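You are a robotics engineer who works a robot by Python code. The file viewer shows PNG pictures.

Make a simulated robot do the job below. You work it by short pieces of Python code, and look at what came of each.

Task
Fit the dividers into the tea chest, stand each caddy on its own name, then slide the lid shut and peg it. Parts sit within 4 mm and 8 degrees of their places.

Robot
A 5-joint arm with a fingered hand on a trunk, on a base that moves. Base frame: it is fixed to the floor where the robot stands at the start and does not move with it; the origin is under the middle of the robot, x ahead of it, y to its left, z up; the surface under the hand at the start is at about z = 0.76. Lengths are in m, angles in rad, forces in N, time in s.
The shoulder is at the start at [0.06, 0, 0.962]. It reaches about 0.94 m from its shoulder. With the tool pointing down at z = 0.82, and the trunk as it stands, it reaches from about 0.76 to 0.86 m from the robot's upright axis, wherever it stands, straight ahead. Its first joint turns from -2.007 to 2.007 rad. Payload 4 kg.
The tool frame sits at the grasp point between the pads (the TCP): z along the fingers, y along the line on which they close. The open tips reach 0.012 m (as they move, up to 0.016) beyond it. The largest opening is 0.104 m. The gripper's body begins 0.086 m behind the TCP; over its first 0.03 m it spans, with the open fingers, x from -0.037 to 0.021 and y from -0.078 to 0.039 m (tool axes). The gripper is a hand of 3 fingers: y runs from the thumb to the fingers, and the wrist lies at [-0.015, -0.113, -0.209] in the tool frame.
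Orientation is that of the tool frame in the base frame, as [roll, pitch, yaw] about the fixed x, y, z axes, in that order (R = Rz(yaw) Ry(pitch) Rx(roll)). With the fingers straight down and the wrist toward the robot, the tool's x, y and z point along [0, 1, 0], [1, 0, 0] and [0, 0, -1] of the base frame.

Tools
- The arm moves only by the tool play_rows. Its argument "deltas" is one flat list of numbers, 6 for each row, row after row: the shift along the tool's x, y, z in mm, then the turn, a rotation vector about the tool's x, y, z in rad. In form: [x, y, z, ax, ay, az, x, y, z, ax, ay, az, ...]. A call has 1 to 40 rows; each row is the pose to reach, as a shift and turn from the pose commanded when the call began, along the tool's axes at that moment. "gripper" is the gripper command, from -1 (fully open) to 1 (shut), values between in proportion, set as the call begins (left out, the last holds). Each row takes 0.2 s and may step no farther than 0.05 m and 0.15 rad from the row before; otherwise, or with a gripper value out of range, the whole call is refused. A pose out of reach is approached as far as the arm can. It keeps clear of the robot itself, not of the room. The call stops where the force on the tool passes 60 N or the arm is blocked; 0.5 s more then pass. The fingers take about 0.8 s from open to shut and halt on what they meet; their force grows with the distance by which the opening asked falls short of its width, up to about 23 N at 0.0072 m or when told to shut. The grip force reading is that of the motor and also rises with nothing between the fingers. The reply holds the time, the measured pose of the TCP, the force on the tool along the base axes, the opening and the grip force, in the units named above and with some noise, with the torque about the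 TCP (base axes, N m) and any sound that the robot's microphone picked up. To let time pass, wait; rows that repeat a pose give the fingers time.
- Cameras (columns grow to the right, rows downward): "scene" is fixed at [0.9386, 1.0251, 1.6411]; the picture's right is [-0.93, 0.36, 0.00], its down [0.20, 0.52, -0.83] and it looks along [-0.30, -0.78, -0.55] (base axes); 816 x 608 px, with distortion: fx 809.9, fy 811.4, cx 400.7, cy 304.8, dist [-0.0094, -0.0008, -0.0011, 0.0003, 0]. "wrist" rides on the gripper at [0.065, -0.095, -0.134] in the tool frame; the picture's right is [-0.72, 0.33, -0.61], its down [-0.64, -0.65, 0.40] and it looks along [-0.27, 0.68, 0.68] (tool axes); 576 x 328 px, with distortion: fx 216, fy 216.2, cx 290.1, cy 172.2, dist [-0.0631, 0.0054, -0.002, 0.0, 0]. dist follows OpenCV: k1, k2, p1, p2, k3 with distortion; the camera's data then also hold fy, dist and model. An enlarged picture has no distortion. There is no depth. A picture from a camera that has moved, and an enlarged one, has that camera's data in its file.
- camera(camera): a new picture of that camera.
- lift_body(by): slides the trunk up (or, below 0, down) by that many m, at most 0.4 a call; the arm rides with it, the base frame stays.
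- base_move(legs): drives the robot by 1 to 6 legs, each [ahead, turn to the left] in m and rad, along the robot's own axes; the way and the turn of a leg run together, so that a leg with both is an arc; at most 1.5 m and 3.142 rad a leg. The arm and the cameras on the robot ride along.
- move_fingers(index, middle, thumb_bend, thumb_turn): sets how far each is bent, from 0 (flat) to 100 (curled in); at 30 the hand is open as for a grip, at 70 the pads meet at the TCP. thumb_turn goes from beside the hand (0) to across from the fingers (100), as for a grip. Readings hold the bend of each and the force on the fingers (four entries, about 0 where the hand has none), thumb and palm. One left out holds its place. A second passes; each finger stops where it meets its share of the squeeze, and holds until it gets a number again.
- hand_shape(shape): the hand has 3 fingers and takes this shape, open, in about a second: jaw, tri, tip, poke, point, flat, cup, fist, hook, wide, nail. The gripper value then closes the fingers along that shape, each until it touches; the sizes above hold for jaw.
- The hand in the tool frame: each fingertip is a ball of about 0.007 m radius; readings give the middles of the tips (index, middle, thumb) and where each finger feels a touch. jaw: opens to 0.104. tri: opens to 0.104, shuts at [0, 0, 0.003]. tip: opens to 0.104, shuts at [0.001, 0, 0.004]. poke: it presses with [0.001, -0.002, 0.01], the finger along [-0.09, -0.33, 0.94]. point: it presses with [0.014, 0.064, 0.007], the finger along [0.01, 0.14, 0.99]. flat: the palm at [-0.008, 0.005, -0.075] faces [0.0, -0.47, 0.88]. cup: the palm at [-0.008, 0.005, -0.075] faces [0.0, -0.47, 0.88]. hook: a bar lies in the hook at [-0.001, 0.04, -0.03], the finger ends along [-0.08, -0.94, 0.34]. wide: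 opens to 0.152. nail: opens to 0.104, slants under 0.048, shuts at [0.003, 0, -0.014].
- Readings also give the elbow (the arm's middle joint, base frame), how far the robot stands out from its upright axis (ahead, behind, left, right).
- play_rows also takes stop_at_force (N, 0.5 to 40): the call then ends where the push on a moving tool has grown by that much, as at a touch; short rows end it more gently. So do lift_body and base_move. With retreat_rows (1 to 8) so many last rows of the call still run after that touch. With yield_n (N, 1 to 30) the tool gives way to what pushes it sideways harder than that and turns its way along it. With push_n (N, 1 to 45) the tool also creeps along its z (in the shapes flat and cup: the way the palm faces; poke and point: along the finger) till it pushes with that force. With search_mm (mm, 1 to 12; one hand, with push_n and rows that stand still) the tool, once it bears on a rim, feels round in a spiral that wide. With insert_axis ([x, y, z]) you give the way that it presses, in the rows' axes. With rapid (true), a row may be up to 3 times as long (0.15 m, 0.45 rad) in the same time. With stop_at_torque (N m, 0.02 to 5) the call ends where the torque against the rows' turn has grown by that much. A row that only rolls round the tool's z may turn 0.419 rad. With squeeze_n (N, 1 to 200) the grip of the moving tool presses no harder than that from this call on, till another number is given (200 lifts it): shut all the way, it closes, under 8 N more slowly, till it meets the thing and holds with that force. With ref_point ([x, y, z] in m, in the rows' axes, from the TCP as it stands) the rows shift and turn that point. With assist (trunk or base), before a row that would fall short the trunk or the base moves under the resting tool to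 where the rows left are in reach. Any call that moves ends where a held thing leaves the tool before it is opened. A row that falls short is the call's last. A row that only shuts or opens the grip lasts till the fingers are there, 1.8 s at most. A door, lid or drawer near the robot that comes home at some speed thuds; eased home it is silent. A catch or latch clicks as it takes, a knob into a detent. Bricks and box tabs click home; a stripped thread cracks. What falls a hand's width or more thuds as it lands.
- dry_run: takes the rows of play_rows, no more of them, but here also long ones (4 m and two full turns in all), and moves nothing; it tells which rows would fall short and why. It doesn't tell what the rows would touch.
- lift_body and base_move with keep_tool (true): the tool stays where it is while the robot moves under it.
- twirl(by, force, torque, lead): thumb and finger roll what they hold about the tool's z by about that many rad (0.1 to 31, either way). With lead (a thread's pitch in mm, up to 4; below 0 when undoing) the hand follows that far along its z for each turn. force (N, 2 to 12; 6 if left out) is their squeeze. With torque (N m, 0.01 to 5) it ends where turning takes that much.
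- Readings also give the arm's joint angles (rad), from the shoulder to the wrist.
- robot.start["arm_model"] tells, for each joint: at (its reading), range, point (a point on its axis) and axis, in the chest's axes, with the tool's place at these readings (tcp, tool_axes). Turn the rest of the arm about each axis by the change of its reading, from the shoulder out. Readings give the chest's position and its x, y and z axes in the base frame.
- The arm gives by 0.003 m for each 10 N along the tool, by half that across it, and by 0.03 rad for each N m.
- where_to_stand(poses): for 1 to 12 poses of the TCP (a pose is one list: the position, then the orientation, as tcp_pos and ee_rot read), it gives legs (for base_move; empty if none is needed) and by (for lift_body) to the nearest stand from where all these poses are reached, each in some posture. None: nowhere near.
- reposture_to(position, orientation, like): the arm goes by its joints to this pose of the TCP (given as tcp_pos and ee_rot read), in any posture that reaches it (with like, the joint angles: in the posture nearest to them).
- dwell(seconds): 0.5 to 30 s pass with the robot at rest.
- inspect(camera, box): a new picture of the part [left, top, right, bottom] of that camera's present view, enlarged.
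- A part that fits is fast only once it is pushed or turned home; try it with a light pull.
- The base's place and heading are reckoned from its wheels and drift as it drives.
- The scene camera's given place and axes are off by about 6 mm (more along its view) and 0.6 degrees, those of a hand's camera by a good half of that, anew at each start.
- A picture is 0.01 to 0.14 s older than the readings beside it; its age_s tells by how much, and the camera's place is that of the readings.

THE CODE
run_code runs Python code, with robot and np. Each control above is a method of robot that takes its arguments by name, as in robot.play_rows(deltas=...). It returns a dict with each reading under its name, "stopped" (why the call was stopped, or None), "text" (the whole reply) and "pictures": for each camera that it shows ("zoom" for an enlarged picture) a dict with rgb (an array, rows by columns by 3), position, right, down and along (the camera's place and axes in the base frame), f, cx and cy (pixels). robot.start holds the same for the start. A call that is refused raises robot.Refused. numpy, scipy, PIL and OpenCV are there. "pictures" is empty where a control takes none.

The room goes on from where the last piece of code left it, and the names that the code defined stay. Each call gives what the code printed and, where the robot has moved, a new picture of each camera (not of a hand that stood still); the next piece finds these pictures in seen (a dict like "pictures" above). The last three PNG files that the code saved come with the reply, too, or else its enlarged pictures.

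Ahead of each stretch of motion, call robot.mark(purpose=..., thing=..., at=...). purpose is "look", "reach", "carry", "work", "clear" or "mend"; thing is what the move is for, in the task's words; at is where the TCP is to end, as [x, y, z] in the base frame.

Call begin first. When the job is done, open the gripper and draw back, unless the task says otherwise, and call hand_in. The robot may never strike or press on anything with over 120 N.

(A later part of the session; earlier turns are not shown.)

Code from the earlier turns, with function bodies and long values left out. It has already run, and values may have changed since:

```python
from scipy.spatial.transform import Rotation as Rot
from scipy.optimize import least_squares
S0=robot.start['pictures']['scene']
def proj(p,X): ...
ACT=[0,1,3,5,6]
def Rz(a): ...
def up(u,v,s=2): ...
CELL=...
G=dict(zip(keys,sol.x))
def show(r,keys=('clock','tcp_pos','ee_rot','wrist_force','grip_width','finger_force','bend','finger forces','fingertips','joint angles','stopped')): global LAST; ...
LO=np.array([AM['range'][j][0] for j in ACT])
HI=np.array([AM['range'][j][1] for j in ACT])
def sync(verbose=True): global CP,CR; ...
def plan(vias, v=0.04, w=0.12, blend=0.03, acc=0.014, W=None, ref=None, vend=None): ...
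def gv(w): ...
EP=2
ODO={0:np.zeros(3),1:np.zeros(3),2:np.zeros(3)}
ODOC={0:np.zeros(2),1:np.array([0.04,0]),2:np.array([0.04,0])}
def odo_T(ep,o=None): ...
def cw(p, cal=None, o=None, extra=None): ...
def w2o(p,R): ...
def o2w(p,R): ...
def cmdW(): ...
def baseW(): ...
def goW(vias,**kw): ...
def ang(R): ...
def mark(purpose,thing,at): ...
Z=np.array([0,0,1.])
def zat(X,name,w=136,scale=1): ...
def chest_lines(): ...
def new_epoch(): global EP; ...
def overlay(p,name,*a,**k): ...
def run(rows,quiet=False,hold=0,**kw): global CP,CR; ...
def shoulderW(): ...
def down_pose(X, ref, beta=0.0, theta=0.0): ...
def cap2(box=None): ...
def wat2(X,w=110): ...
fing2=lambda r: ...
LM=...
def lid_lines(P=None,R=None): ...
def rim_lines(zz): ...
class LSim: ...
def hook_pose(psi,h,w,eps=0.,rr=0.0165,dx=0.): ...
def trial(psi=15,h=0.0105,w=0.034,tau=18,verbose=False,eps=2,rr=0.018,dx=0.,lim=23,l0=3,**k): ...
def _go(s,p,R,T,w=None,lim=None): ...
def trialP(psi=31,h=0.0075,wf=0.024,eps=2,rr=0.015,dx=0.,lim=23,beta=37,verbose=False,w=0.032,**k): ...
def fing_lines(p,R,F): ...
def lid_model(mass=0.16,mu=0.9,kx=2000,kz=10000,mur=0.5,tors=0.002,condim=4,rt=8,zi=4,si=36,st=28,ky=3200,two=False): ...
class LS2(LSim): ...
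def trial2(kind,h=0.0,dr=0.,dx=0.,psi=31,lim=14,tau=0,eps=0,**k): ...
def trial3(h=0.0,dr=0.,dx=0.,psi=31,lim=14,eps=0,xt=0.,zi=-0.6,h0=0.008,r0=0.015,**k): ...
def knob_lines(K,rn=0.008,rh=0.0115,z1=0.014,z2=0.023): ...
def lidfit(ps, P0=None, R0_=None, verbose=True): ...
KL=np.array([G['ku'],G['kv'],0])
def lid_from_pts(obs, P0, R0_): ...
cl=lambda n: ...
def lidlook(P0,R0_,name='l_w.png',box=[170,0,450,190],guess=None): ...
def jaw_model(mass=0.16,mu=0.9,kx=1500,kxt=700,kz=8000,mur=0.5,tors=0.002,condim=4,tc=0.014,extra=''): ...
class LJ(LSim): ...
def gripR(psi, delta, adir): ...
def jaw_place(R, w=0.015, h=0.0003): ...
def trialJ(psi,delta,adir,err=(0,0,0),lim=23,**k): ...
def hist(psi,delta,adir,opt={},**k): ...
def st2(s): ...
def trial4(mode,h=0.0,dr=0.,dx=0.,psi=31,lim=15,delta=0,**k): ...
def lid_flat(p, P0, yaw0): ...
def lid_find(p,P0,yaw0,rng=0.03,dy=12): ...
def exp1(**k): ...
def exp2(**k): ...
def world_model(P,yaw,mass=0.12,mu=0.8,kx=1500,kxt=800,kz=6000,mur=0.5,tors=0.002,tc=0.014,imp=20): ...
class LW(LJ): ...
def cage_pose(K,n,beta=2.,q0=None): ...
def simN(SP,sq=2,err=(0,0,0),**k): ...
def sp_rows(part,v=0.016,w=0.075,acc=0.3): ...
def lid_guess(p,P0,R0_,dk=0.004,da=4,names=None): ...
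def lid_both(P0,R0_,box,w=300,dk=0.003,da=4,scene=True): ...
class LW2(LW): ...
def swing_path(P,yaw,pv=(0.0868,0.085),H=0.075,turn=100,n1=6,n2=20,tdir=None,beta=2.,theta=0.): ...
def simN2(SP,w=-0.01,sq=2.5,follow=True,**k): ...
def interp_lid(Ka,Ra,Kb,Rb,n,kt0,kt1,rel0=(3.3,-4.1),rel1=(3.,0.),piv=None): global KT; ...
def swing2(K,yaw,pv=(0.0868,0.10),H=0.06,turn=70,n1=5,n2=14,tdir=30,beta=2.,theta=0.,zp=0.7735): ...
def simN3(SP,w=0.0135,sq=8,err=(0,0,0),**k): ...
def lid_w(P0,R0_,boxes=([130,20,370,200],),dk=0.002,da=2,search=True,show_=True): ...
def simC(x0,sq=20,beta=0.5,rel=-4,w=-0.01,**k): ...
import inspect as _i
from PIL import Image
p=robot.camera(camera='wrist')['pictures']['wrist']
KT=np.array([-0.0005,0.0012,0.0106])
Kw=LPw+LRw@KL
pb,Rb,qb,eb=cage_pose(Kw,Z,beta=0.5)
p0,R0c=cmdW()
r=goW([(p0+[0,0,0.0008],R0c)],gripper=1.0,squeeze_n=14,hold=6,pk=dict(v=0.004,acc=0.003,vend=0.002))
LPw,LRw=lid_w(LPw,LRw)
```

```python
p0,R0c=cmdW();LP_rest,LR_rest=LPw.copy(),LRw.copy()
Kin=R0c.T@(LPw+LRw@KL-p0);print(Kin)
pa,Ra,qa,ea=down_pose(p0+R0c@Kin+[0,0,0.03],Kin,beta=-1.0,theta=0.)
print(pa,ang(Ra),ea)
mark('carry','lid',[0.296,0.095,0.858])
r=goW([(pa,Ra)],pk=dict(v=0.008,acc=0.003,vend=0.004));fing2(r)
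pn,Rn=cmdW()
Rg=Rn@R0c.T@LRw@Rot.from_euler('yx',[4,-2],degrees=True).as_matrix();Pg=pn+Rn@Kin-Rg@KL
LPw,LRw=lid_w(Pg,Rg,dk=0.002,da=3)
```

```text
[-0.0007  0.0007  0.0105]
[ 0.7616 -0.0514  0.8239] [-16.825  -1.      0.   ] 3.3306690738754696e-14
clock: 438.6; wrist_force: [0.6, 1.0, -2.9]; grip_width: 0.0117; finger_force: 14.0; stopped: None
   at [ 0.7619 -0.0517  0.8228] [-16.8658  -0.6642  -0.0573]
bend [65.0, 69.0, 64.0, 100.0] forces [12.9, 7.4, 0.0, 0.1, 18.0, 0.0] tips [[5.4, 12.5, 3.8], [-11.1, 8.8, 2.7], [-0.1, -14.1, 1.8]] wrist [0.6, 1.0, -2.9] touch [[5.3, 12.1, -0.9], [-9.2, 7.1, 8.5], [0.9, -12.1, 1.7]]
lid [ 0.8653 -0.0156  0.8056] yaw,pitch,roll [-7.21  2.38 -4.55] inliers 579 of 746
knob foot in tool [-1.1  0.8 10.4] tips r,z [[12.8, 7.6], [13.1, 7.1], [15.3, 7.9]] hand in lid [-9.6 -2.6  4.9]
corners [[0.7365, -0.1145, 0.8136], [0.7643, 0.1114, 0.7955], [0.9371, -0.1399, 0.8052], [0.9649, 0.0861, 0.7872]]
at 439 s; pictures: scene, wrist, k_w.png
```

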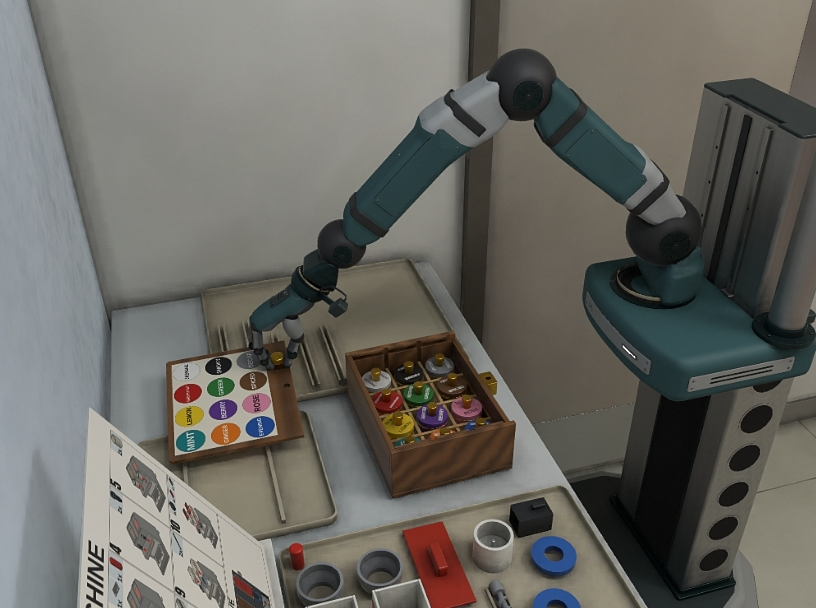

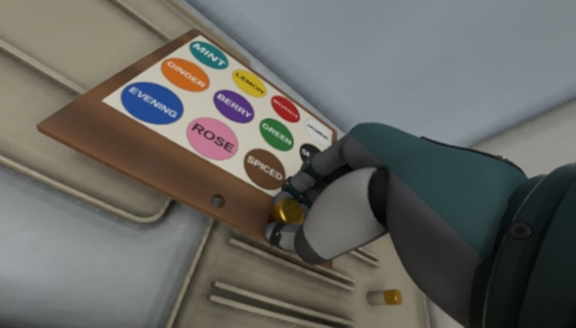

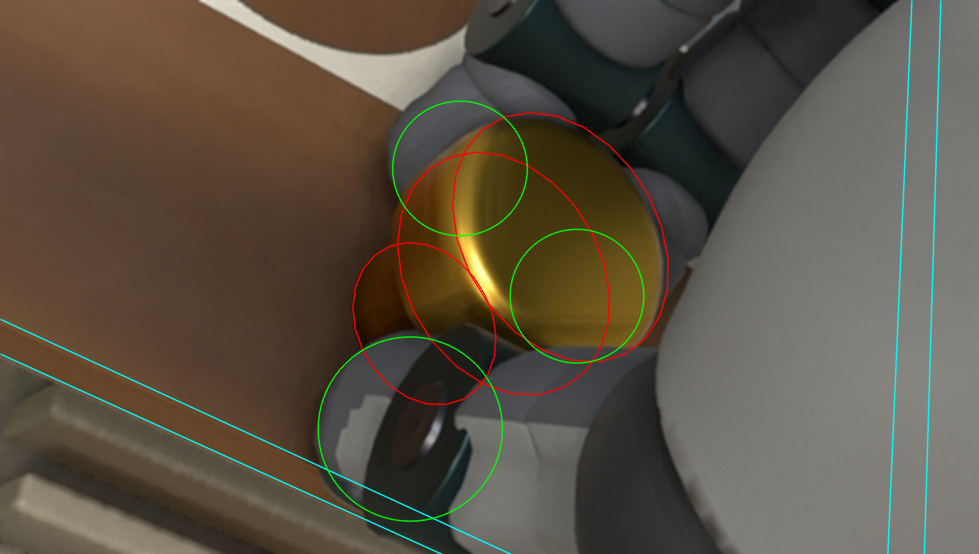

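```python
LPw,LRw=lid_w(LPw,LRw,search=False,show_=False)
pn,Rn=cmdW()
Kin=Rn.T@(LPw+LRw@KL-pn);RLin=Rn.T@LRw
sh=shoulderW();print('shoulder',sh,baseW())
for be,th in [(0,0),(-2.6,0),(-2.6,2.5),(-2.6,4.9),(-1,4.9),(-2.6,7)]:
    p,R,q,e=down_pose([0.56,0.115,0.86],Kin,be,th);Rl=R@RLin
    print(be,th,'hand',np.round(ang(R),1),'lid ypr',np.round(np.degrees(Rot.from_matrix(Rl).as_euler('ZYX')),1),np.round(q,2),e)
print(LO,HI,ACT)
print(ODO[EP],ODOC[EP])
```

```text
lid [ 0.8653 -0.0156  0.8056] yaw,pitch,roll [-7.22  2.38 -4.55] inliers 575 of 746
knob foot in tool [-1.1  0.8 10.4] tips r,z [[12.8, 7.6], [13.1, 7.1], [15.3, 7.9]] hand in lid [-9.6 -2.6  4.9]
corners [[0.7365, -0.1145, 0.8136], [0.7643, 0.1114, 0.7955], [0.9371, -0.1399, 0.8052], [0.9649, 0.086, 0.7871]]
shoulder [0.1585 0.1153 1.0314] (array([0.0988, 0.1206, 1.0313]), np.float64(-0.08674719831410886))
0 0 hand [-2.  0. -0.] lid ypr [ 7.6  3.4 -4.4] [-0.05  0.11  0.    2.5   0.   -0.11 -0.  ] 7.038995758449771e-11
-2.6 0 hand [-2.  -2.6  0. ] lid ypr [ 7.6  0.8 -4.8] [-0.05  0.1   0.    2.53  0.   -0.18 -0.  ] 1.1102230246251565e-14
-2.6 2.5 hand [-5.5 -2.6  2.5] lid ypr [ 4.2  0.4 -2.4] [-0.04  0.1   0.    2.53  0.   -0.19  0.07] 1.1102230246251565e-14
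-2.6 4.9 hand [-8.7 -2.6  4.9] lid ypr [ 0.9 -0.   0. ] [-0.04  0.1   0.    2.54  0.   -0.19  0.13] 6.228767501781363e-13
-1 4.9 hand [-9.1 -1.   4.9] lid ypr [0.7 1.6 0.3] [-0.04  0.1   0.    2.52  0.   -0.15  0.14] 3.080419253009836e-11
-2.6 7 hand [-11.5  -2.6   7. ] lid ypr [-1.9 -0.4  2.1] [-0.03  0.1   0.    2.55  0.   -0.21  0.19] 2.88560841887886e-13
[-1.9548 -0.3142  0.0349 -2.0071 -3.002 ] [1.9548 2.7053 2.5656 2.0071 3.002 ] [0, 1, 3, 5, 6]
[-0.0076  0.0022 -0.0076] [0.1062 0.1184]
at 439 s; pictures: 1088_zoom.png
```

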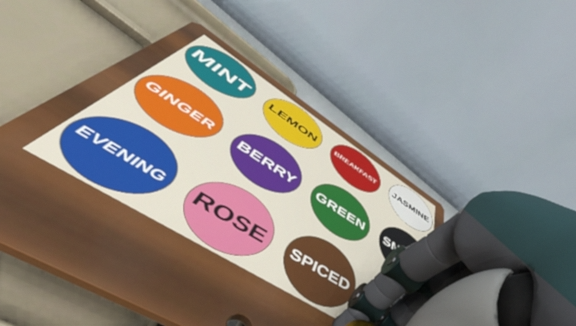

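```python
p=robot.camera(camera='scene')['pictures']['scene'];q=cw(S0)
for xx in (-0.2,-0.3,-0.4,-0.5,-0.6):
    print(xx,[np.round(proj(q,[xx,yy,0])[0]).tolist() for yy in (-0.33,-0.2,0.0,0.13,0.45)])
sh=shoulderW()
for be in (0,-1,-2.6):
  for zz in (0.848,0.895):
    out=[]
    for rr in (0.36,0.37,0.375,0.38,0.385,0.39,0.40):
        p_,R_,q_,e_=down_pose([sh[0]+rr,sh[1],zz],Kin,be,3);out.append((rr,round(q_[3],3),round(e_,4)))
    print(be,zz,out)
```

```text
-0.2 [[613.0, 461.0], [640.0, 492.0], [687.0, 547.0], [721.0, 587.0], [822.0, 706.0]]
-0.3 [[643.0, 452.0], [671.0, 482.0], [719.0, 535.0], [755.0, 574.0], [859.0, 689.0]]
-0.4 [[672.0, 443.0], [701.0, 473.0], [751.0, 524.0], [787.0, 562.0], [894.0, 673.0]]
-0.5 [[700.0, 434.0], [730.0, 463.0], [781.0, 513.0], [819.0, 550.0], [928.0, 657.0]]
-0.6 [[728.0, 425.0], [759.0, 454.0], [811.0, 503.0], [849.0, 538.0], [961.0, 642.0]]
0 0.848 [(0.36, np.float64(2.566), np.float64(0.0935)), (0.37, np.float64(2.566), np.float64(0.0535)), (0.375, np.float64(2.566), np.float64(0.0332)), (0.38, np.float64(2.566), np.float64(0.0127)), (0.385, np.float64(2.56), np.float64(0.0)), (0.39, np.float64(2.544), np.float64(0.0)), (0.4, np.float64(2.513), np.float64(0.0))]
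0 0.895 [(0.36, np.float64(2.566), np.float64(0.0472)), (0.37, np.float64(2.566), np.float64(0.0096)), (0.375, np.float64(2.558), np.float64(0.0)), (0.38, np.float64(2.543), np.float64(0.0)), (0.385, np.float64(2.528), np.float64(0.0)), (0.39, np.float64(2.513), np.float64(0.0)), (0.4, np.float64(2.483), np.float64(0.0))]
-1 0.848 [(0.36, np.float64(2.566), np.float64(0.1104)), (0.37, np.float64(2.566), np.float64(0.0704)), (0.375, np.float64(2.566), np.float64(0.05)), (0.38, np.float64(2.566), np.float64(0.0295)), (0.385, np.float64(2.566), np.float64(0.0086)), (0.39, np.float64(2.557), np.float64(0.0)), (0.4, np.float64(2.525), np.float64(0.0))]
-1 0.895 [(0.36, np.float64(2.566), np.float64(0.0641)), (0.37, np.float64(2.566), np.float64(0.0264)), (0.375, np.float64(2.566), np.float64(0.0073)), (0.38, np.float64(2.556), np.float64(0.0)), (0.385, np.float64(2.541), np.float64(0.0)), (0.39, np.float64(2.526), np.float64(0.0)), (0.4, np.float64(2.496), np.float64(0.0))]
-2.6 0.848 [(0.36, np.float64(2.566), np.float64(0.1376)), (0.37, np.float64(2.566), np.float64(0.0975)), (0.375, np.float64(2.566), np.float64(0.0771)), (0.38, np.float64(2.566), np.float64(0.0565)), (0.385, np.float64(2.566), np.float64(0.0356)), (0.39, np.float64(2.566), np.float64(0.0145)), (0.4, np.float64(2.545), np.float64(0.0))]
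-2.6 0.895 [(0.36, np.float64(2.566), np.float64(0.0911)), (0.37, np.float64(2.566), np.float64(0.0534)), (0.375, np.float64(2.566), np.float64(0.0343)), (0.38, np.float64(2.566), np.float64(0.015)), (0.385, np.float64(2.562), np.float64(0.0)), (0.39, np.float64(2.547), np.float64(0.0)), (0.4, np.float64(2.517), np.float64(0.0))]
at 439 s; pictures: none, as the robot has not moved
```

```python
sh=shoulderW();hd=baseW()[1];BACK=0.275
Cc=np.array([G['cx'],G['cy'],G['zf']]);RC=Rz(G['yaw'])
def knob_for(ulead,v=0.,zb=0.0695): # knob foot when the lid's leading edge is at ulead, level, underside at zb
    return Cc+RC@np.array([ulead-G['lK']+KL[0],v+KL[1],zb+G['lt']])
Kf=knob_for(-0.098);print(Kf)
K2=Kf+BACK*np.array([np.cos(hd),np.sin(hd),0]);K2[2]=0.893
K1=np.array([0.742,-0.040,0.888])
a=down_pose(K1,Kin,-2.6,3.0);b=down_pose(K2,Kin,-2.6,3.0)
for p_,R_,q_,e_ in (a,b):
    Rl=R_@RLin;Pl=p_+R_@Kin-Rl@KL
    print(p_,ang(R_),q_,e_,'lid',np.round(np.degrees(Rot.from_matrix(Rl).as_euler('ZYX')),1),[np.round(Pl+Rl@np.array([u,v,-G['lt']]),3).tolist() for u in (G['lF'],G['lK']) for v in (-G['lB'],G['lB'])])
rows=plan([w2o(a[0],a[1]),w2o(b[0],b[1])],v=0.032,w=0.06,acc=0.008,blend=0.04)
for p_,R_,q_ in rows:
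    p_,R_=o2w(p_,R_);Rl=R_@RLin;Pl=p_+R_@Kin-Rl@KL
    cs=np.array([Pl+Rl@np.array([u,v,-G['lt']]) for u in (G['lF'],G['lK']) for v in (-G['lB'],G['lB'])])
    print(np.round(p_,3),np.round(ang(R_),1),'minx',cs[:,0].min().round(3),'minz',cs[:,2].min().round(3))
```

```text
[0.2877 0.0959 0.8474]
[ 0.741  -0.039   0.8983] [-20.1702  -2.6      3.    ] [0.202  0.4867 0.     1.8279 0.     0.134  0.0821] 1.1102230246251565e-14 lid [-10.5   0.3  -1.9] [[0.713, -0.1, 0.884], [0.754, 0.124, 0.877], [0.912, -0.137, 0.883], [0.953, 0.087, 0.876]]
[0.5605 0.0729 0.9033] [-12.1861  -2.6      3.    ] [ 0.0627  0.008   0.      2.5023  0.     -0.0617  0.082 ] 1.1102230246251565e-14 lid [-2.6  0.3 -1.9] [[0.541, 0.009, 0.889], [0.551, 0.237, 0.882], [0.743, -0.0, 0.888], [0.753, 0.228, 0.881]]
[ 0.76  -0.05   0.831] [-17.1  -1.2   0.3] minx 0.734 minz 0.795
[ 0.756 -0.048  0.844] [-17.8  -1.5   0.8] minx 0.73 minz 0.811
[ 0.75  -0.045  0.864] [-18.7  -1.9   1.6] minx 0.723 minz 0.835
[ 0.739 -0.038  0.885] [-19.4  -2.3   2.4] minx 0.712 minz 0.86
[ 0.721 -0.027  0.897] [-19.3  -2.6   2.8] minx 0.694 minz 0.874
[ 0.697 -0.012  0.9  ] [-18.4  -2.6   2.7] minx 0.67 minz 0.876
[0.671 0.004 0.9  ] [-17.4  -2.6   2.7] minx 0.646 minz 0.877
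[0.646 0.02  0.901] [-16.3  -2.6   2.6] minx 0.622 minz 0.877
[0.62  0.036 0.902] [-15.1  -2.6   2.6] minx 0.598 minz 0.878
[0.597 0.05  0.902] [-14.   -2.6   2.7] minx 0.575 minz 0.879
[0.579 0.062 0.903] [-13.1  -2.6   2.8] minx 0.558 minz 0.88
[0.567 0.069 0.903] [-12.5  -2.6   2.9] minx 0.547 minz 0.881
[0.56  0.073 0.903] [-12.2  -2.6   3. ] minx 0.541 minz 0.881
at 439 s; pictures: none, as the robot has not moved
```

```python
r=run(rows);fing2(r)
def lid_now(**k):
    global Kin,RLin,LPw,LRw
    pn,Rn=cmdW();Rg=Rn@RLin;Pg=pn+Rn@Kin-Rg@KL
    LPw,LRw=lid_w(Pg,Rg,**k);Kin=Rn.T@(LPw+LRw@KL-pn);RLin=Rn.T@LRw
lid_now(dk=0.0015,da=2)
```

```text
clock: 441.6; wrist_force: [-0.1, -0.2, -1.8]; grip_width: 0.0123; finger_force: 14.1; stopped: None
   at [0.5601 0.0735 0.9018] [-12.2248  -2.6123   3.1513]
bend [65.0, 69.0, 64.0, 100.0] forces [13.0, 6.5, 0.0, 0.0, 20.4, 0.0] tips [[6.6, 13.3, 4.5], [-11.1, 8.8, 2.7], [-0.1, -14.1, 1.8]] wrist [-0.1, -0.2, -1.8] touch [[5.6, 12.6, -1.0], [-9.5, 7.3, 6.9], [1.1, -12.6, 2.1]]
lid [0.6614 0.1175 0.8905] yaw,pitch,roll [-2.41  0.32 -2.59] inliers 569 of 744
knob foot in tool [-1.4  0.8 10.1] tips r,z [[14.3, 6.9], [12.9, 6.7], [15.3, 7.7]] hand in lid [-9.8 -2.5  5.6]
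corners [[0.5411, 0.0082, 0.8905], [0.5506, 0.2361, 0.8801], [0.7433, -0.0004, 0.8894], [0.7528, 0.2276, 0.879]]
at 442 s; pictures: scene, wrist, k_w.png
```

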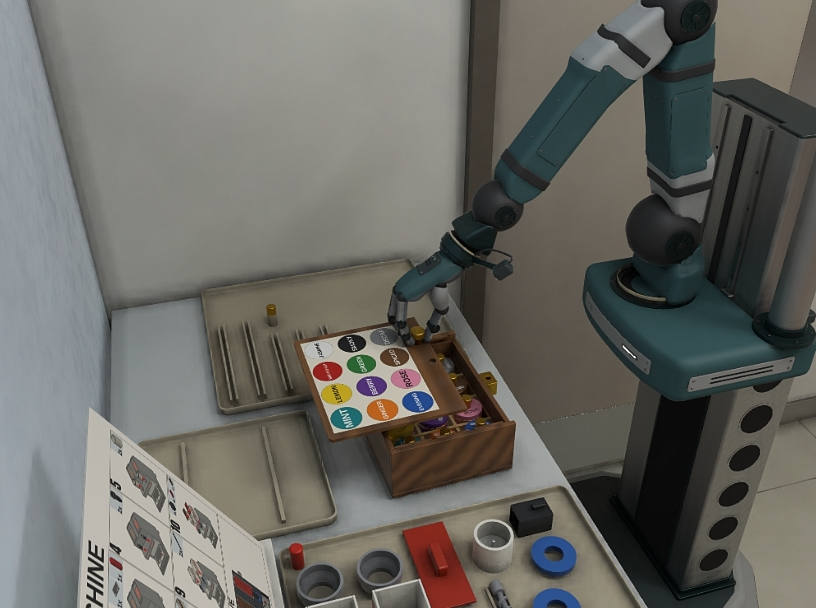

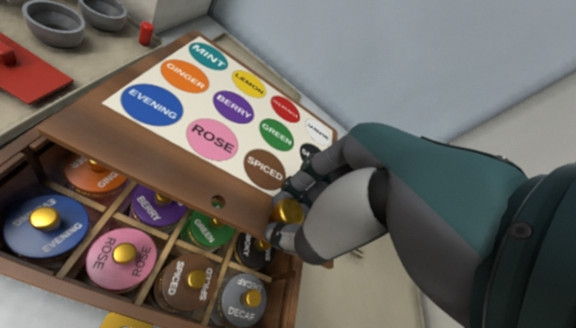

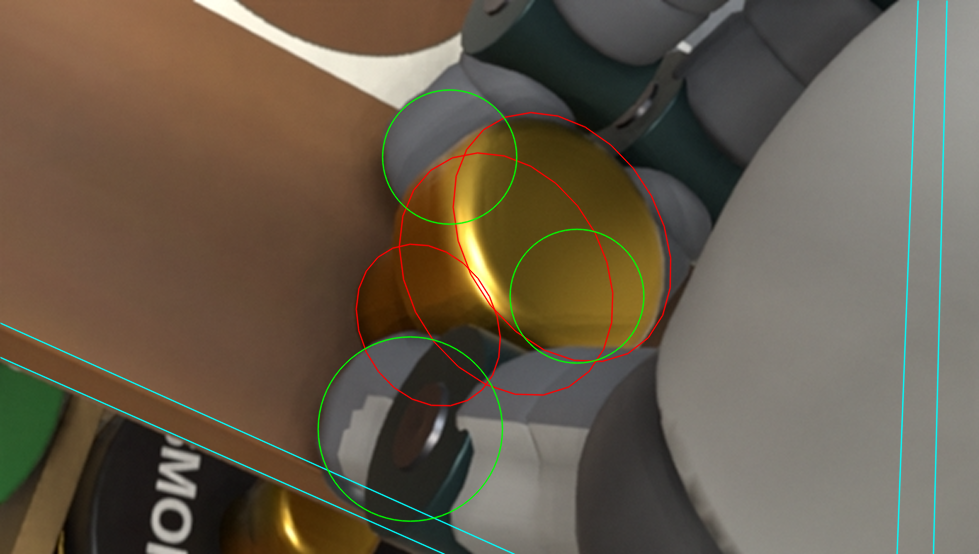

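```python
pw=cap2([0,90,360,328-33]);overlay(pw,'c_w.png',[chest_lines()],scale=1.6)
r=robot.base_move(legs=[[-0.275,0.0]]);show(r,('clock','tcp_pos','ee_rot','wrist_force','grip_width','robot x, y, heading','chest position','stopped'));fing2(r)
new_epoch();sync()
print(cmdW()[0],ang(cmdW()[1]),baseW())
lid_now(dk=0.0015,da=2)
```

```text
clock: 443.5; tcp_pos: [0.2967, 0.0943, 0.9028]; ee_rot: [3.096, -0.054, 1.362]; wrist_force: [0.1, -0.3, -2.1]; grip_width: 0.0124; robot x, y, heading: [-0.1668, 0.135, -0.084]; chest position: [-0.1647, 0.1396, 1.0307]; stopped: None
bend [65.0, 70.0, 64.0, 100.0] forces [13.8, 7.0, 0.0, 0.1, 20.9, 0.1] tips [[4.7, 12.6, 4.1], [-11.1, 8.8, 2.7], [-0.1, -14.1, 1.8]] wrist [0.1, -0.3, -2.1] touch [[4.1, 12.5, -2.6], [-11.1, 6.8, 7.1], [-0.5, -12.4, 2.5]]
cmd [0.2957 0.0942 0.9032] [ 3.0958 -0.0548  1.3612] meas [0.2967, 0.0943, 0.9028] [3.096, -0.054, 1.362]
[0.2879 0.095  0.9032] [-12.4417  -2.6237   3.1382] (array([-0.1721,  0.1438,  1.0307]), np.float64(-0.09086616841986585))
lid [0.3901 0.1366 0.8909] yaw,pitch,roll [-4.04  0.16 -2.19] inliers 577 of 733
knob foot in tool [-1.5  0.9 10.1] tips r,z [[12.8, 7.0], [12.7, 6.8], [15.3, 7.7]] hand in lid [-8.4 -2.5  5.3]
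corners [[0.2668, 0.0307, 0.8898], [0.2828, 0.2584, 0.8811], [0.4686, 0.0165, 0.8892], [0.4847, 0.2441, 0.8805]]
at 444 s; pictures: scene, wrist, c_w.png, k_w.png
```

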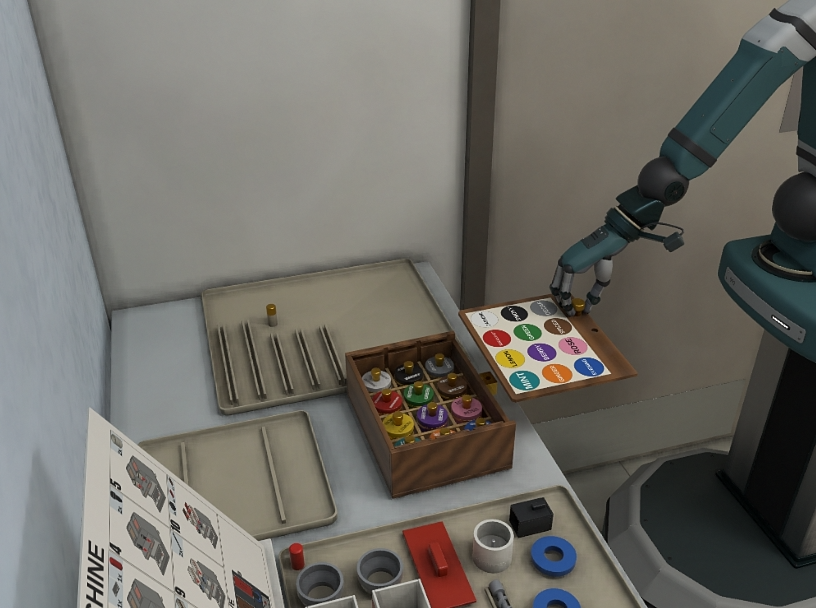

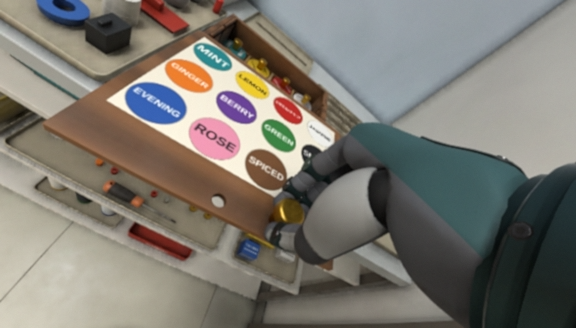

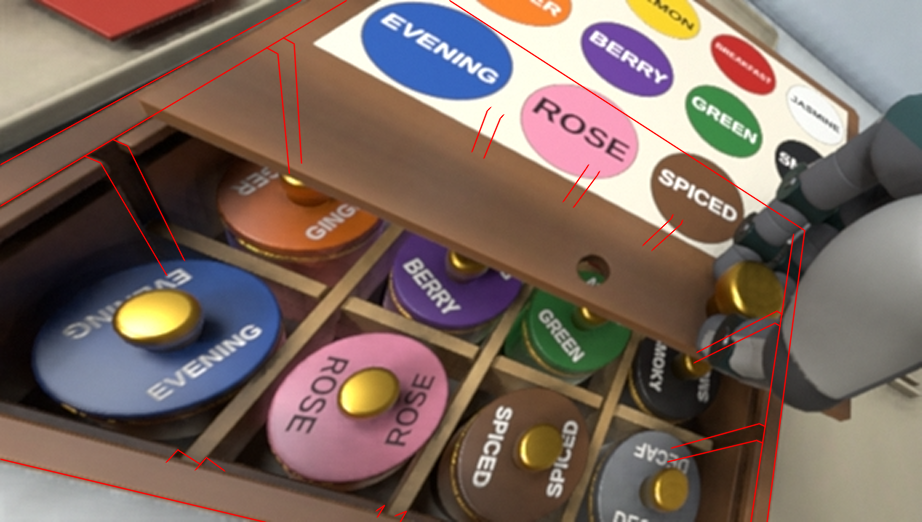

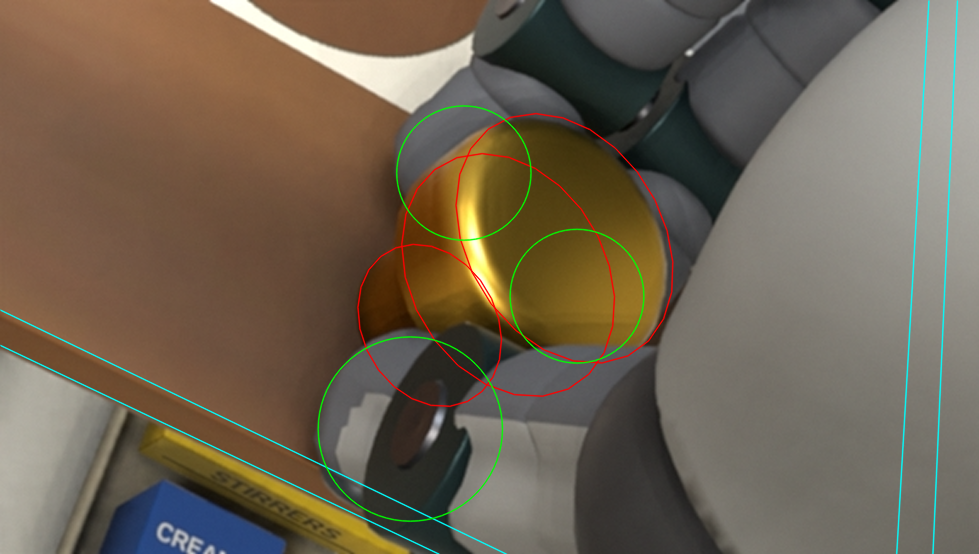

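```python
ps=zat([0.42,0.135,0.87],'a_s.png',w=220)
Ps,Rs=lidfit([ps],LPw,LRw)
print('wrist',LPw,np.degrees(Rot.from_matrix(LRw).as_euler('ZYX')))
overlay(ps,'a_s.png',[chest_lines(),lid_lines(Ps,Rs)],scale=1.5)
pw=cap2([190,5,340,5+150*328/576]);overlay(pw,'a_w.png',[chest_lines(),lid_lines(LPw,LRw)],scale=2)
pw2=cap2([240,45,350,45+110*328/576+20]);overlay(pw2,'a_w2.png',[chest_lines(),lid_lines(LPw,LRw)],scale=2)
print(LM if 'LM' in globals() else None)
```

```text
lid [0.3915 0.1411 0.893 ] yaw,pitch,roll [-3.93 -0.1  -2.21] inliers 772 of 844
wrist [0.3901 0.1366 0.8909] [-4.04    0.1558 -2.1885]
[('A+t+w,-B-t-w,H', (184, 170)), ('A+t+w,B+t+w,H', (556, 983)), ('-A-t-w,B+t+w,H', (1572, 743)), ('-A-t-w,B+t,H', (1557, 718)), ('-A-t-w,-B-t,H', (1077, 7)), ('bu,bv,bz', (1344, 372)), ('p/2+s/2,-B,Hl', (498, 187)), ('p/2-s/2,-B,Hl', (530, 180)), ('-p/2+s/2,-B,Hl', (765, 131)), ('-p/2-s/2,-B,Hl', (796, 124)), ('-A-t,-B,Hl', (1047, 71)), ('p/2+s/2,-B,0', (503, 455)), ('-p/2+s/2,-B,0', (763, 397)), ('-Ul,-B,H', (1012, 32)), ('-Ul,B,H', (1465, 723)), ('p/2+s/2,B,H', (885, 862)), ('p/2-s/2,B,H', (918, 853)), ('-p/2+s/2,B,H', (1186, 789)), ('-p/2-s/2,B,H', (1220, 780)), ('-A-t-w,B+t+w,-fb', (1540, 1105)), ('-A-t-w,B+t+w,0', (1541, 1077))]
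at 444 s; pictures: a_s.png, a_w.png, a_w2.png
```

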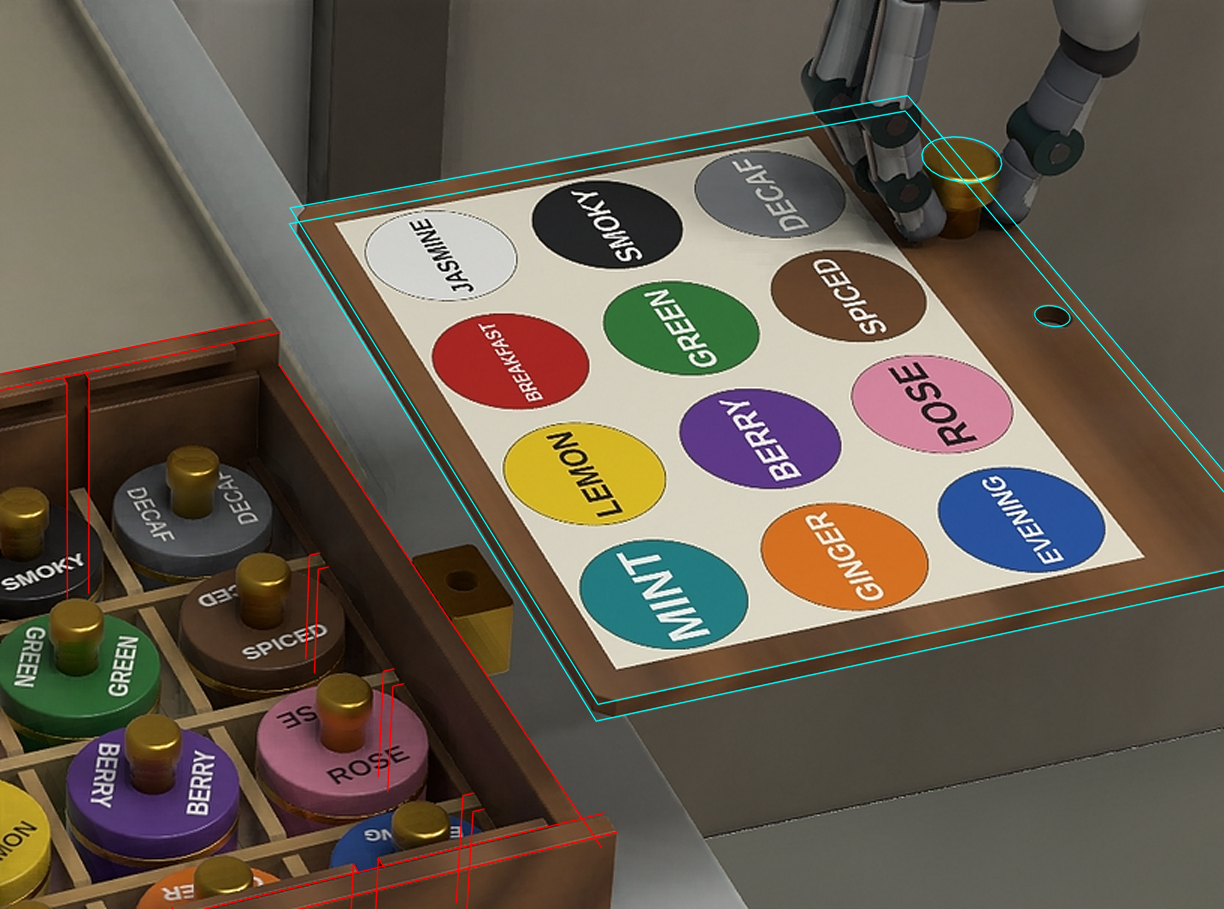

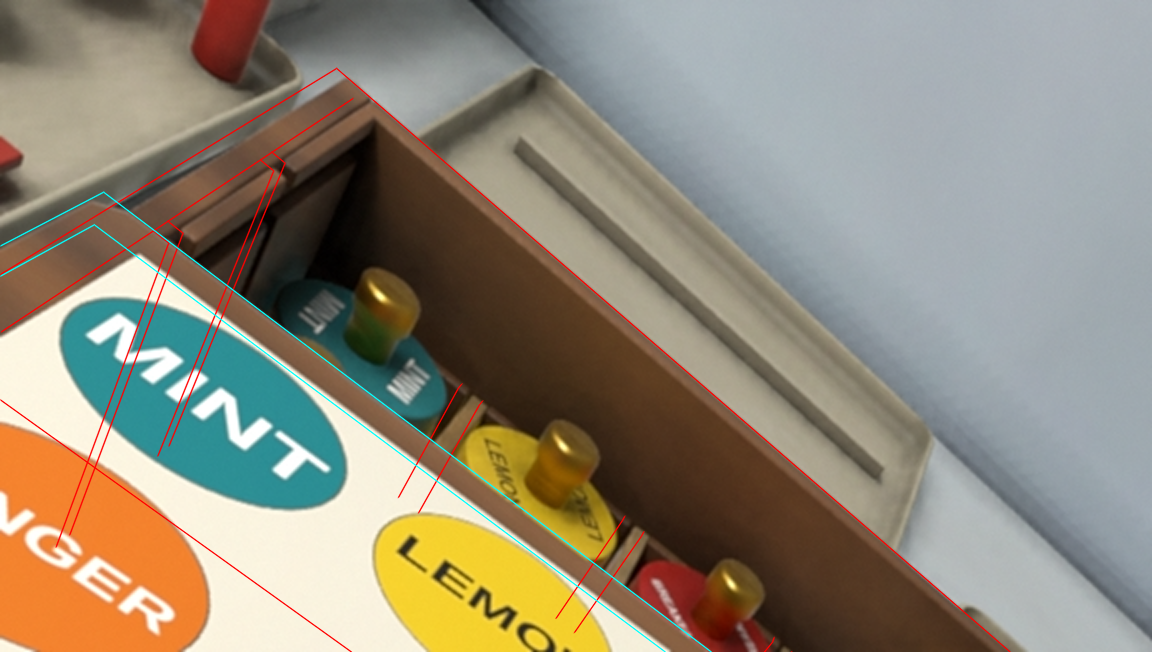

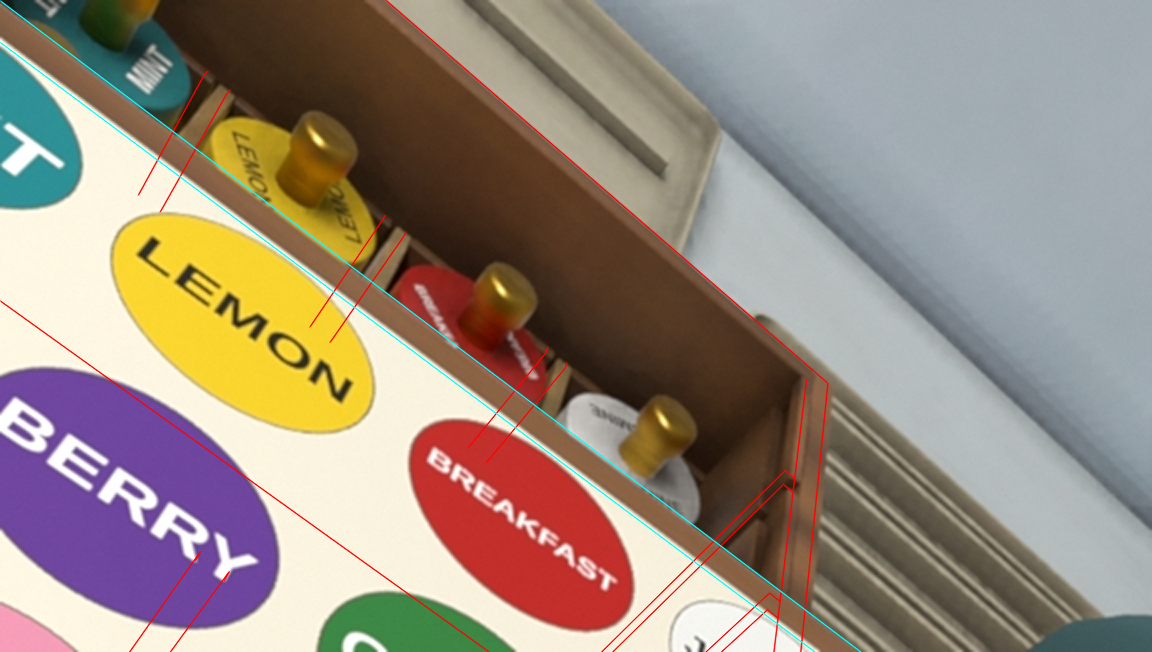

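```python
def C2W(u,v,z): return Cc+RC@np.array([u,v,z])
A_,B_,t_,w_,H_,Hl_,p_c,s_c=[G[k] for k in ('A','B','t','w','H','Hl','p','s')]
pA=wat2(C2W(A_-0.02,B_+0.004,H_),w=70);pB=wat2(C2W(A_-0.01,-B_,H_),w=70)
def rawsave(p,name,s=2): Image.fromarray(p['rgb']).resize((p['rgb'].shape[1]*s,p['rgb'].shape[0]*s),Image.BICUBIC).save(name)
rawsave(pA,'pA.png');rawsave(pB,'pB.png')
for nm,X in [('BL',(A_+t_+w_,B_+t_+w_,H_)),('lipback',(A_+t_,B_,H_)),('slot+',(p_c/2+s_c/2,B_,H_)),('slot-',(p_c/2-s_c/2,B_,H_)),('slot2+',(-p_c/2+s_c/2,B_,H_)),('slot2-',(-p_c/2-s_c/2,B_,H_))]:
    print(nm,np.round((proj(cw(pA),C2W(*X))[0]+0.5)*2-0.5))
for nm,X in [('BR',(A_+t_+w_,-B_-t_-w_,H_)),('lipback',(A_+t_,-B_,H_)),('slot+',(p_c/2+s_c/2,-B_,H_)),('slot-',(p_c/2-s_c/2,-B_,H_)),('slot2+',(-p_c/2+s_c/2,-B_,H_))]:
    print(nm,np.round((proj(cw(pB),C2W(*X))[0]+0.5)*2-0.5))
```

```text
BL [639. 220.]
lipback [697. 303.]
slot+ [533. 416.]
slot- [509. 432.]
slot2+ [322. 560.]
slot2- [292. 581.]
BR [644. 322.]
lipback [582. 298.]
slot+ [556. 501.]
slot- [553. 529.]
slot2+ [524. 752.]
at 444 s; pictures: pA.png, pB.png
```

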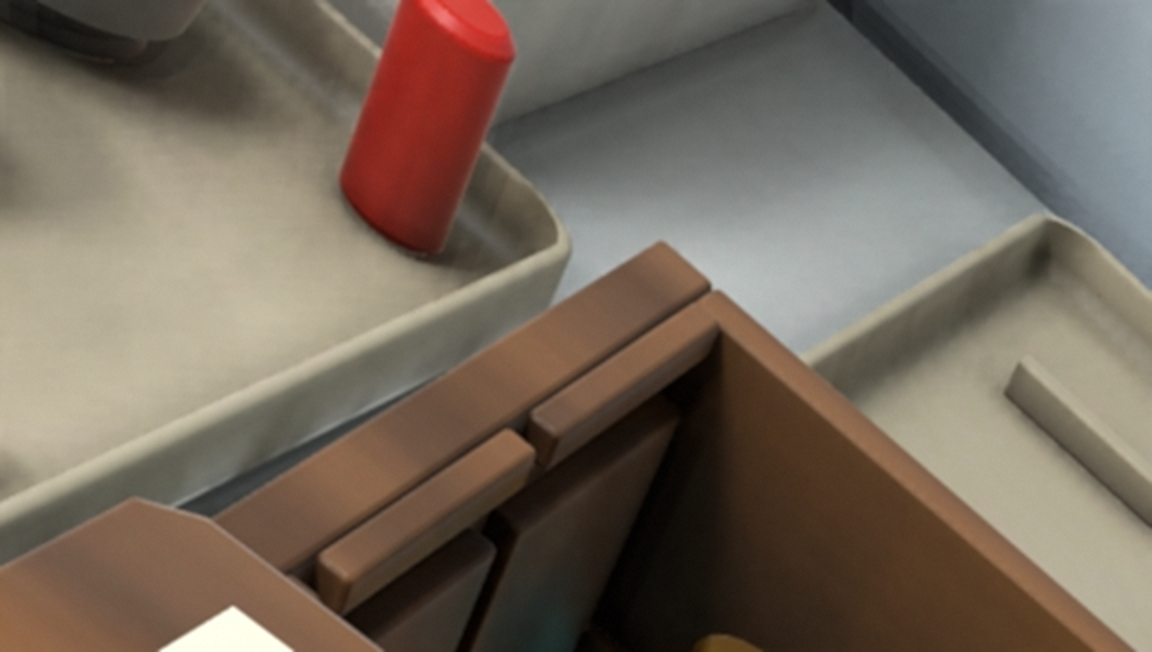

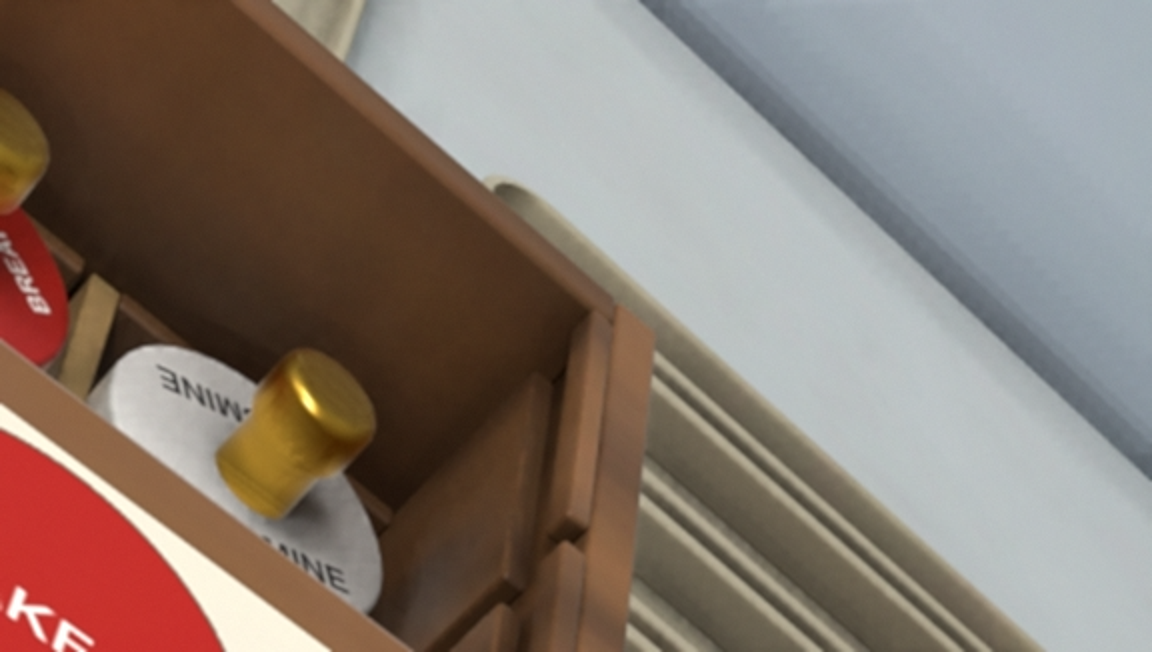

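```python
pkA=[(pA,(661,240),(A_+t_+w_,B_+t_+w_,H_)),(pA,(721,328),(A_+t_,B_,H_)),(pA,(555,434),(p_c/2+s_c/2,B_,H_)),(pA,(535,451),(p_c/2-s_c/2,B_,H_)),(pA,(348,583),(-p_c/2+s_c/2,B_,H_)),
     (pB,(657,333),(A_+t_+w_,-B_-t_-w_,H_)),(pB,(594,309),(A_+t_,-B_,H_)),(pB,(569,514),(p_c/2+s_c/2,-B_,H_)),(pB,(566,541),(p_c/2-s_c/2,-B_,H_))]
o0=ODO[EP].copy();Pl_o,Rl_o=w2o(LPw,LRw);qs=cw(ps)
cells=np.array([[a*G['lp'],b*G['lp'],0] for a,b in CELL.values()])
def fodo(a,ws=1.0,wz=1.):
    o=o0+a[:3];out=[]
    for p_,uv,X in pkA:
        q_=cw(p_,o=o);q_['position']=q_['position']+[0,0,a[3]];out.append(proj(q_,C2W(*X))[0]-np.array(up(*uv,2)))
    Ro,t=odo_T(EP,o);X=(cells@Rl_o.T+Pl_o)@Ro.T+t+[0,0,a[3]]
    out.append(ws*(proj(qs,X)-proj(qs,cells@Rs.T+Ps)).ravel()/np.sqrt(12)/2);out.append([a[3]*1000*wz])
    return np.concatenate(out)
for ws,wz in((0.,100),(1.,100),(1.,1),(3,1)):
    s=least_squares(fodo,np.zeros(4),x_scale=1e-3,args=(ws,wz));print(ws,wz,np.round(s.x*[1000,1000,57.3,1000],2),np.round(s.fun[:18],1),np.round(s.fun[18:22],1))
    Ro,t=odo_T(EP,o0+s.x[:3]);print('   lid',Ro@Pl_o+t)
```

```text
0.0 100 [-0.    3.04 -0.01  0.  ] [-0.5 -1.  -1.7 -3.7  0.6  0.4 -0.9  0.   0.5 -0.9  0.8  0.7  1.7  0.8  2.   0.   1.8  0.8] [0. 0. 0. 0.]
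   lid [0.3901 0.1396 0.8909]
1.0 100 [0.   2.86 0.   0.  ] [-0.5 -1.  -1.6 -3.7  0.6  0.3 -0.9 -0.   0.4 -1.   0.8  0.7  1.7  0.9  1.9  0.1  1.7  0.8] [0.1 0.2 0.1 0.2]
   lid [0.3901 0.1395 0.8909]
1.0 1 [-0.95  1.68  0.08  0.58] [ 0.   0.2 -1.3 -2.7  0.9  1.  -0.6  0.6  0.8 -0.7 -0.5  0.8  0.3  0.9  0.2 -0.3 -0.   0.4] [ 0.4 -0.1  0.4 -0.1]
   lid [0.3891 0.1391 0.8909]
3 1 [-0.46  1.55  0.09  0.38] [-0.2 -0.1 -1.5 -2.9  0.5  0.8 -1.   0.4  0.1 -0.9 -0.1  1.2  0.8  1.3  0.7  0.3  0.4  1. ] [ 0.6 -0.1  0.7  0. ]
   lid [0.3896 0.1391 0.8909]
at 444 s; pictures: none, as the robot has not moved
```

```python
ODO[EP]=o0+np.array([-0.0003,0.0024,np.radians(0.03)])
LPw,LRw=o2w(Pl_o,Rl_o)
CP_=np.array([G['lK'],G['lB'],-G['lt']]);CM_=np.array([G['lK'],-G['lB'],-G['lt']])
def W2C(X): return RC.T@(np.array(X)-Cc)
def lid_rep(P=None,R=None):
    P=LPw if P is None else P;R=LRw if R is None else R
    print('in chest: +v corner',np.round(W2C(P+R@CP_)*1000,1),'-v corner',np.round(W2C(P+R@CM_)*1000,1),'knob',np.round(W2C(P+R@KL)*1000,1),'ypr',np.round(np.degrees(Rot.from_matrix(RC.T@R).as_euler('ZYX')),2))
lid_rep()
refC=Kin+RLin@(CP_-KL)
pa,Ra,qa,ea=down_pose(C2W(-0.098,0.1137,0.0725),refC,-2.4,3.2)
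Rl=Ra@RLin;lid_rep(pa+Ra@Kin-Rl@KL,Rl);print(pa,ang(Ra),qa,ea,cmdW()[0])
```

```text
in chest: +v corner [-93.  109.7 108.4] -v corner [ -98.6 -118.4  117.1] knob [-281.6  -49.5  120.9] ypr [-1.42  0.16 -2.19]
in chest: +v corner [-98.  113.7  72.5] -v corner [-102.8 -114.5   80.8] knob [-286.   -46.2   85.5] ypr [-1.21  0.37 -2.09]
[0.2835 0.1011 0.8677] [-12.2171  -2.4      3.2   ] [ 0.055   0.1015  0.      2.5412  0.     -0.1915  0.0879] 3.3306690738754696e-14 [0.2876 0.0976 0.9032]
at 444 s; pictures: none, as the robot has not moved
```

```python
r=goW([(pa,Ra)],stop_at_force=4,pk=dict(v=0.006,acc=0.003,vend=0.0015));fing2(r)
lid_now(dk=0.0015,da=2,show_=False);lid_rep()
pC=wat2(C2W(-0.09,B_,0.075),w=60);overlay(pC,'c_w.png',[chest_lines(),lid_lines(LPw,LRw)],scale=2);rawsave(pC,'pC.png')
ps=zat(C2W(-0.095,0,0.075),'a_s.png',w=180);overlay(ps,'a_s.png',[chest_lines(),lid_lines(LPw,LRw)],scale=1.5)
```

```text
clock: 445.9; wrist_force: [-0.4, 0.4, -1.9]; grip_width: 0.0113; finger_force: 14.3; stopped: None
   at [0.283  0.1006 0.868 ] [-12.1375  -2.6123   3.3232]
bend [65.0, 69.0, 64.0, 100.0] forces [14.2, 9.5, 0.0, 0.0, 21.0, 0.0] tips [[5.0, 14.2, 3.7], [-11.1, 8.8, 2.7], [-0.1, -14.1, 1.8]] wrist [-0.4, 0.4, -1.9] touch [[4.9, 12.2, -1.5], [-10.4, 7.2, 8.0], [2.0, -12.6, 3.0]]
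lid [0.3857 0.1435 0.8559] yaw,pitch,roll [-3.99  0.35 -0.89] inliers 573 of 734
knob foot in tool [-0.9  0.9 10.5] tips r,z [[14.1, 7.8], [13.1, 7.4], [15.4, 8.0]] hand in lid [-8.2 -2.6  4.1]
corners [[0.2625, 0.0375, 0.8525], [0.2783, 0.2653, 0.849], [0.4644, 0.0234, 0.8513], [0.4802, 0.2512, 0.8478]]
in chest: +v corner [-97.3 113.9  75.7] -v corner [-102.9 -114.4   79.2] knob [-285.8  -45.6   85.1] ypr [-1.4   0.35 -0.89]
at 446 s; pictures: scene, wrist, c_w.png, pC.png, a_s.png
```

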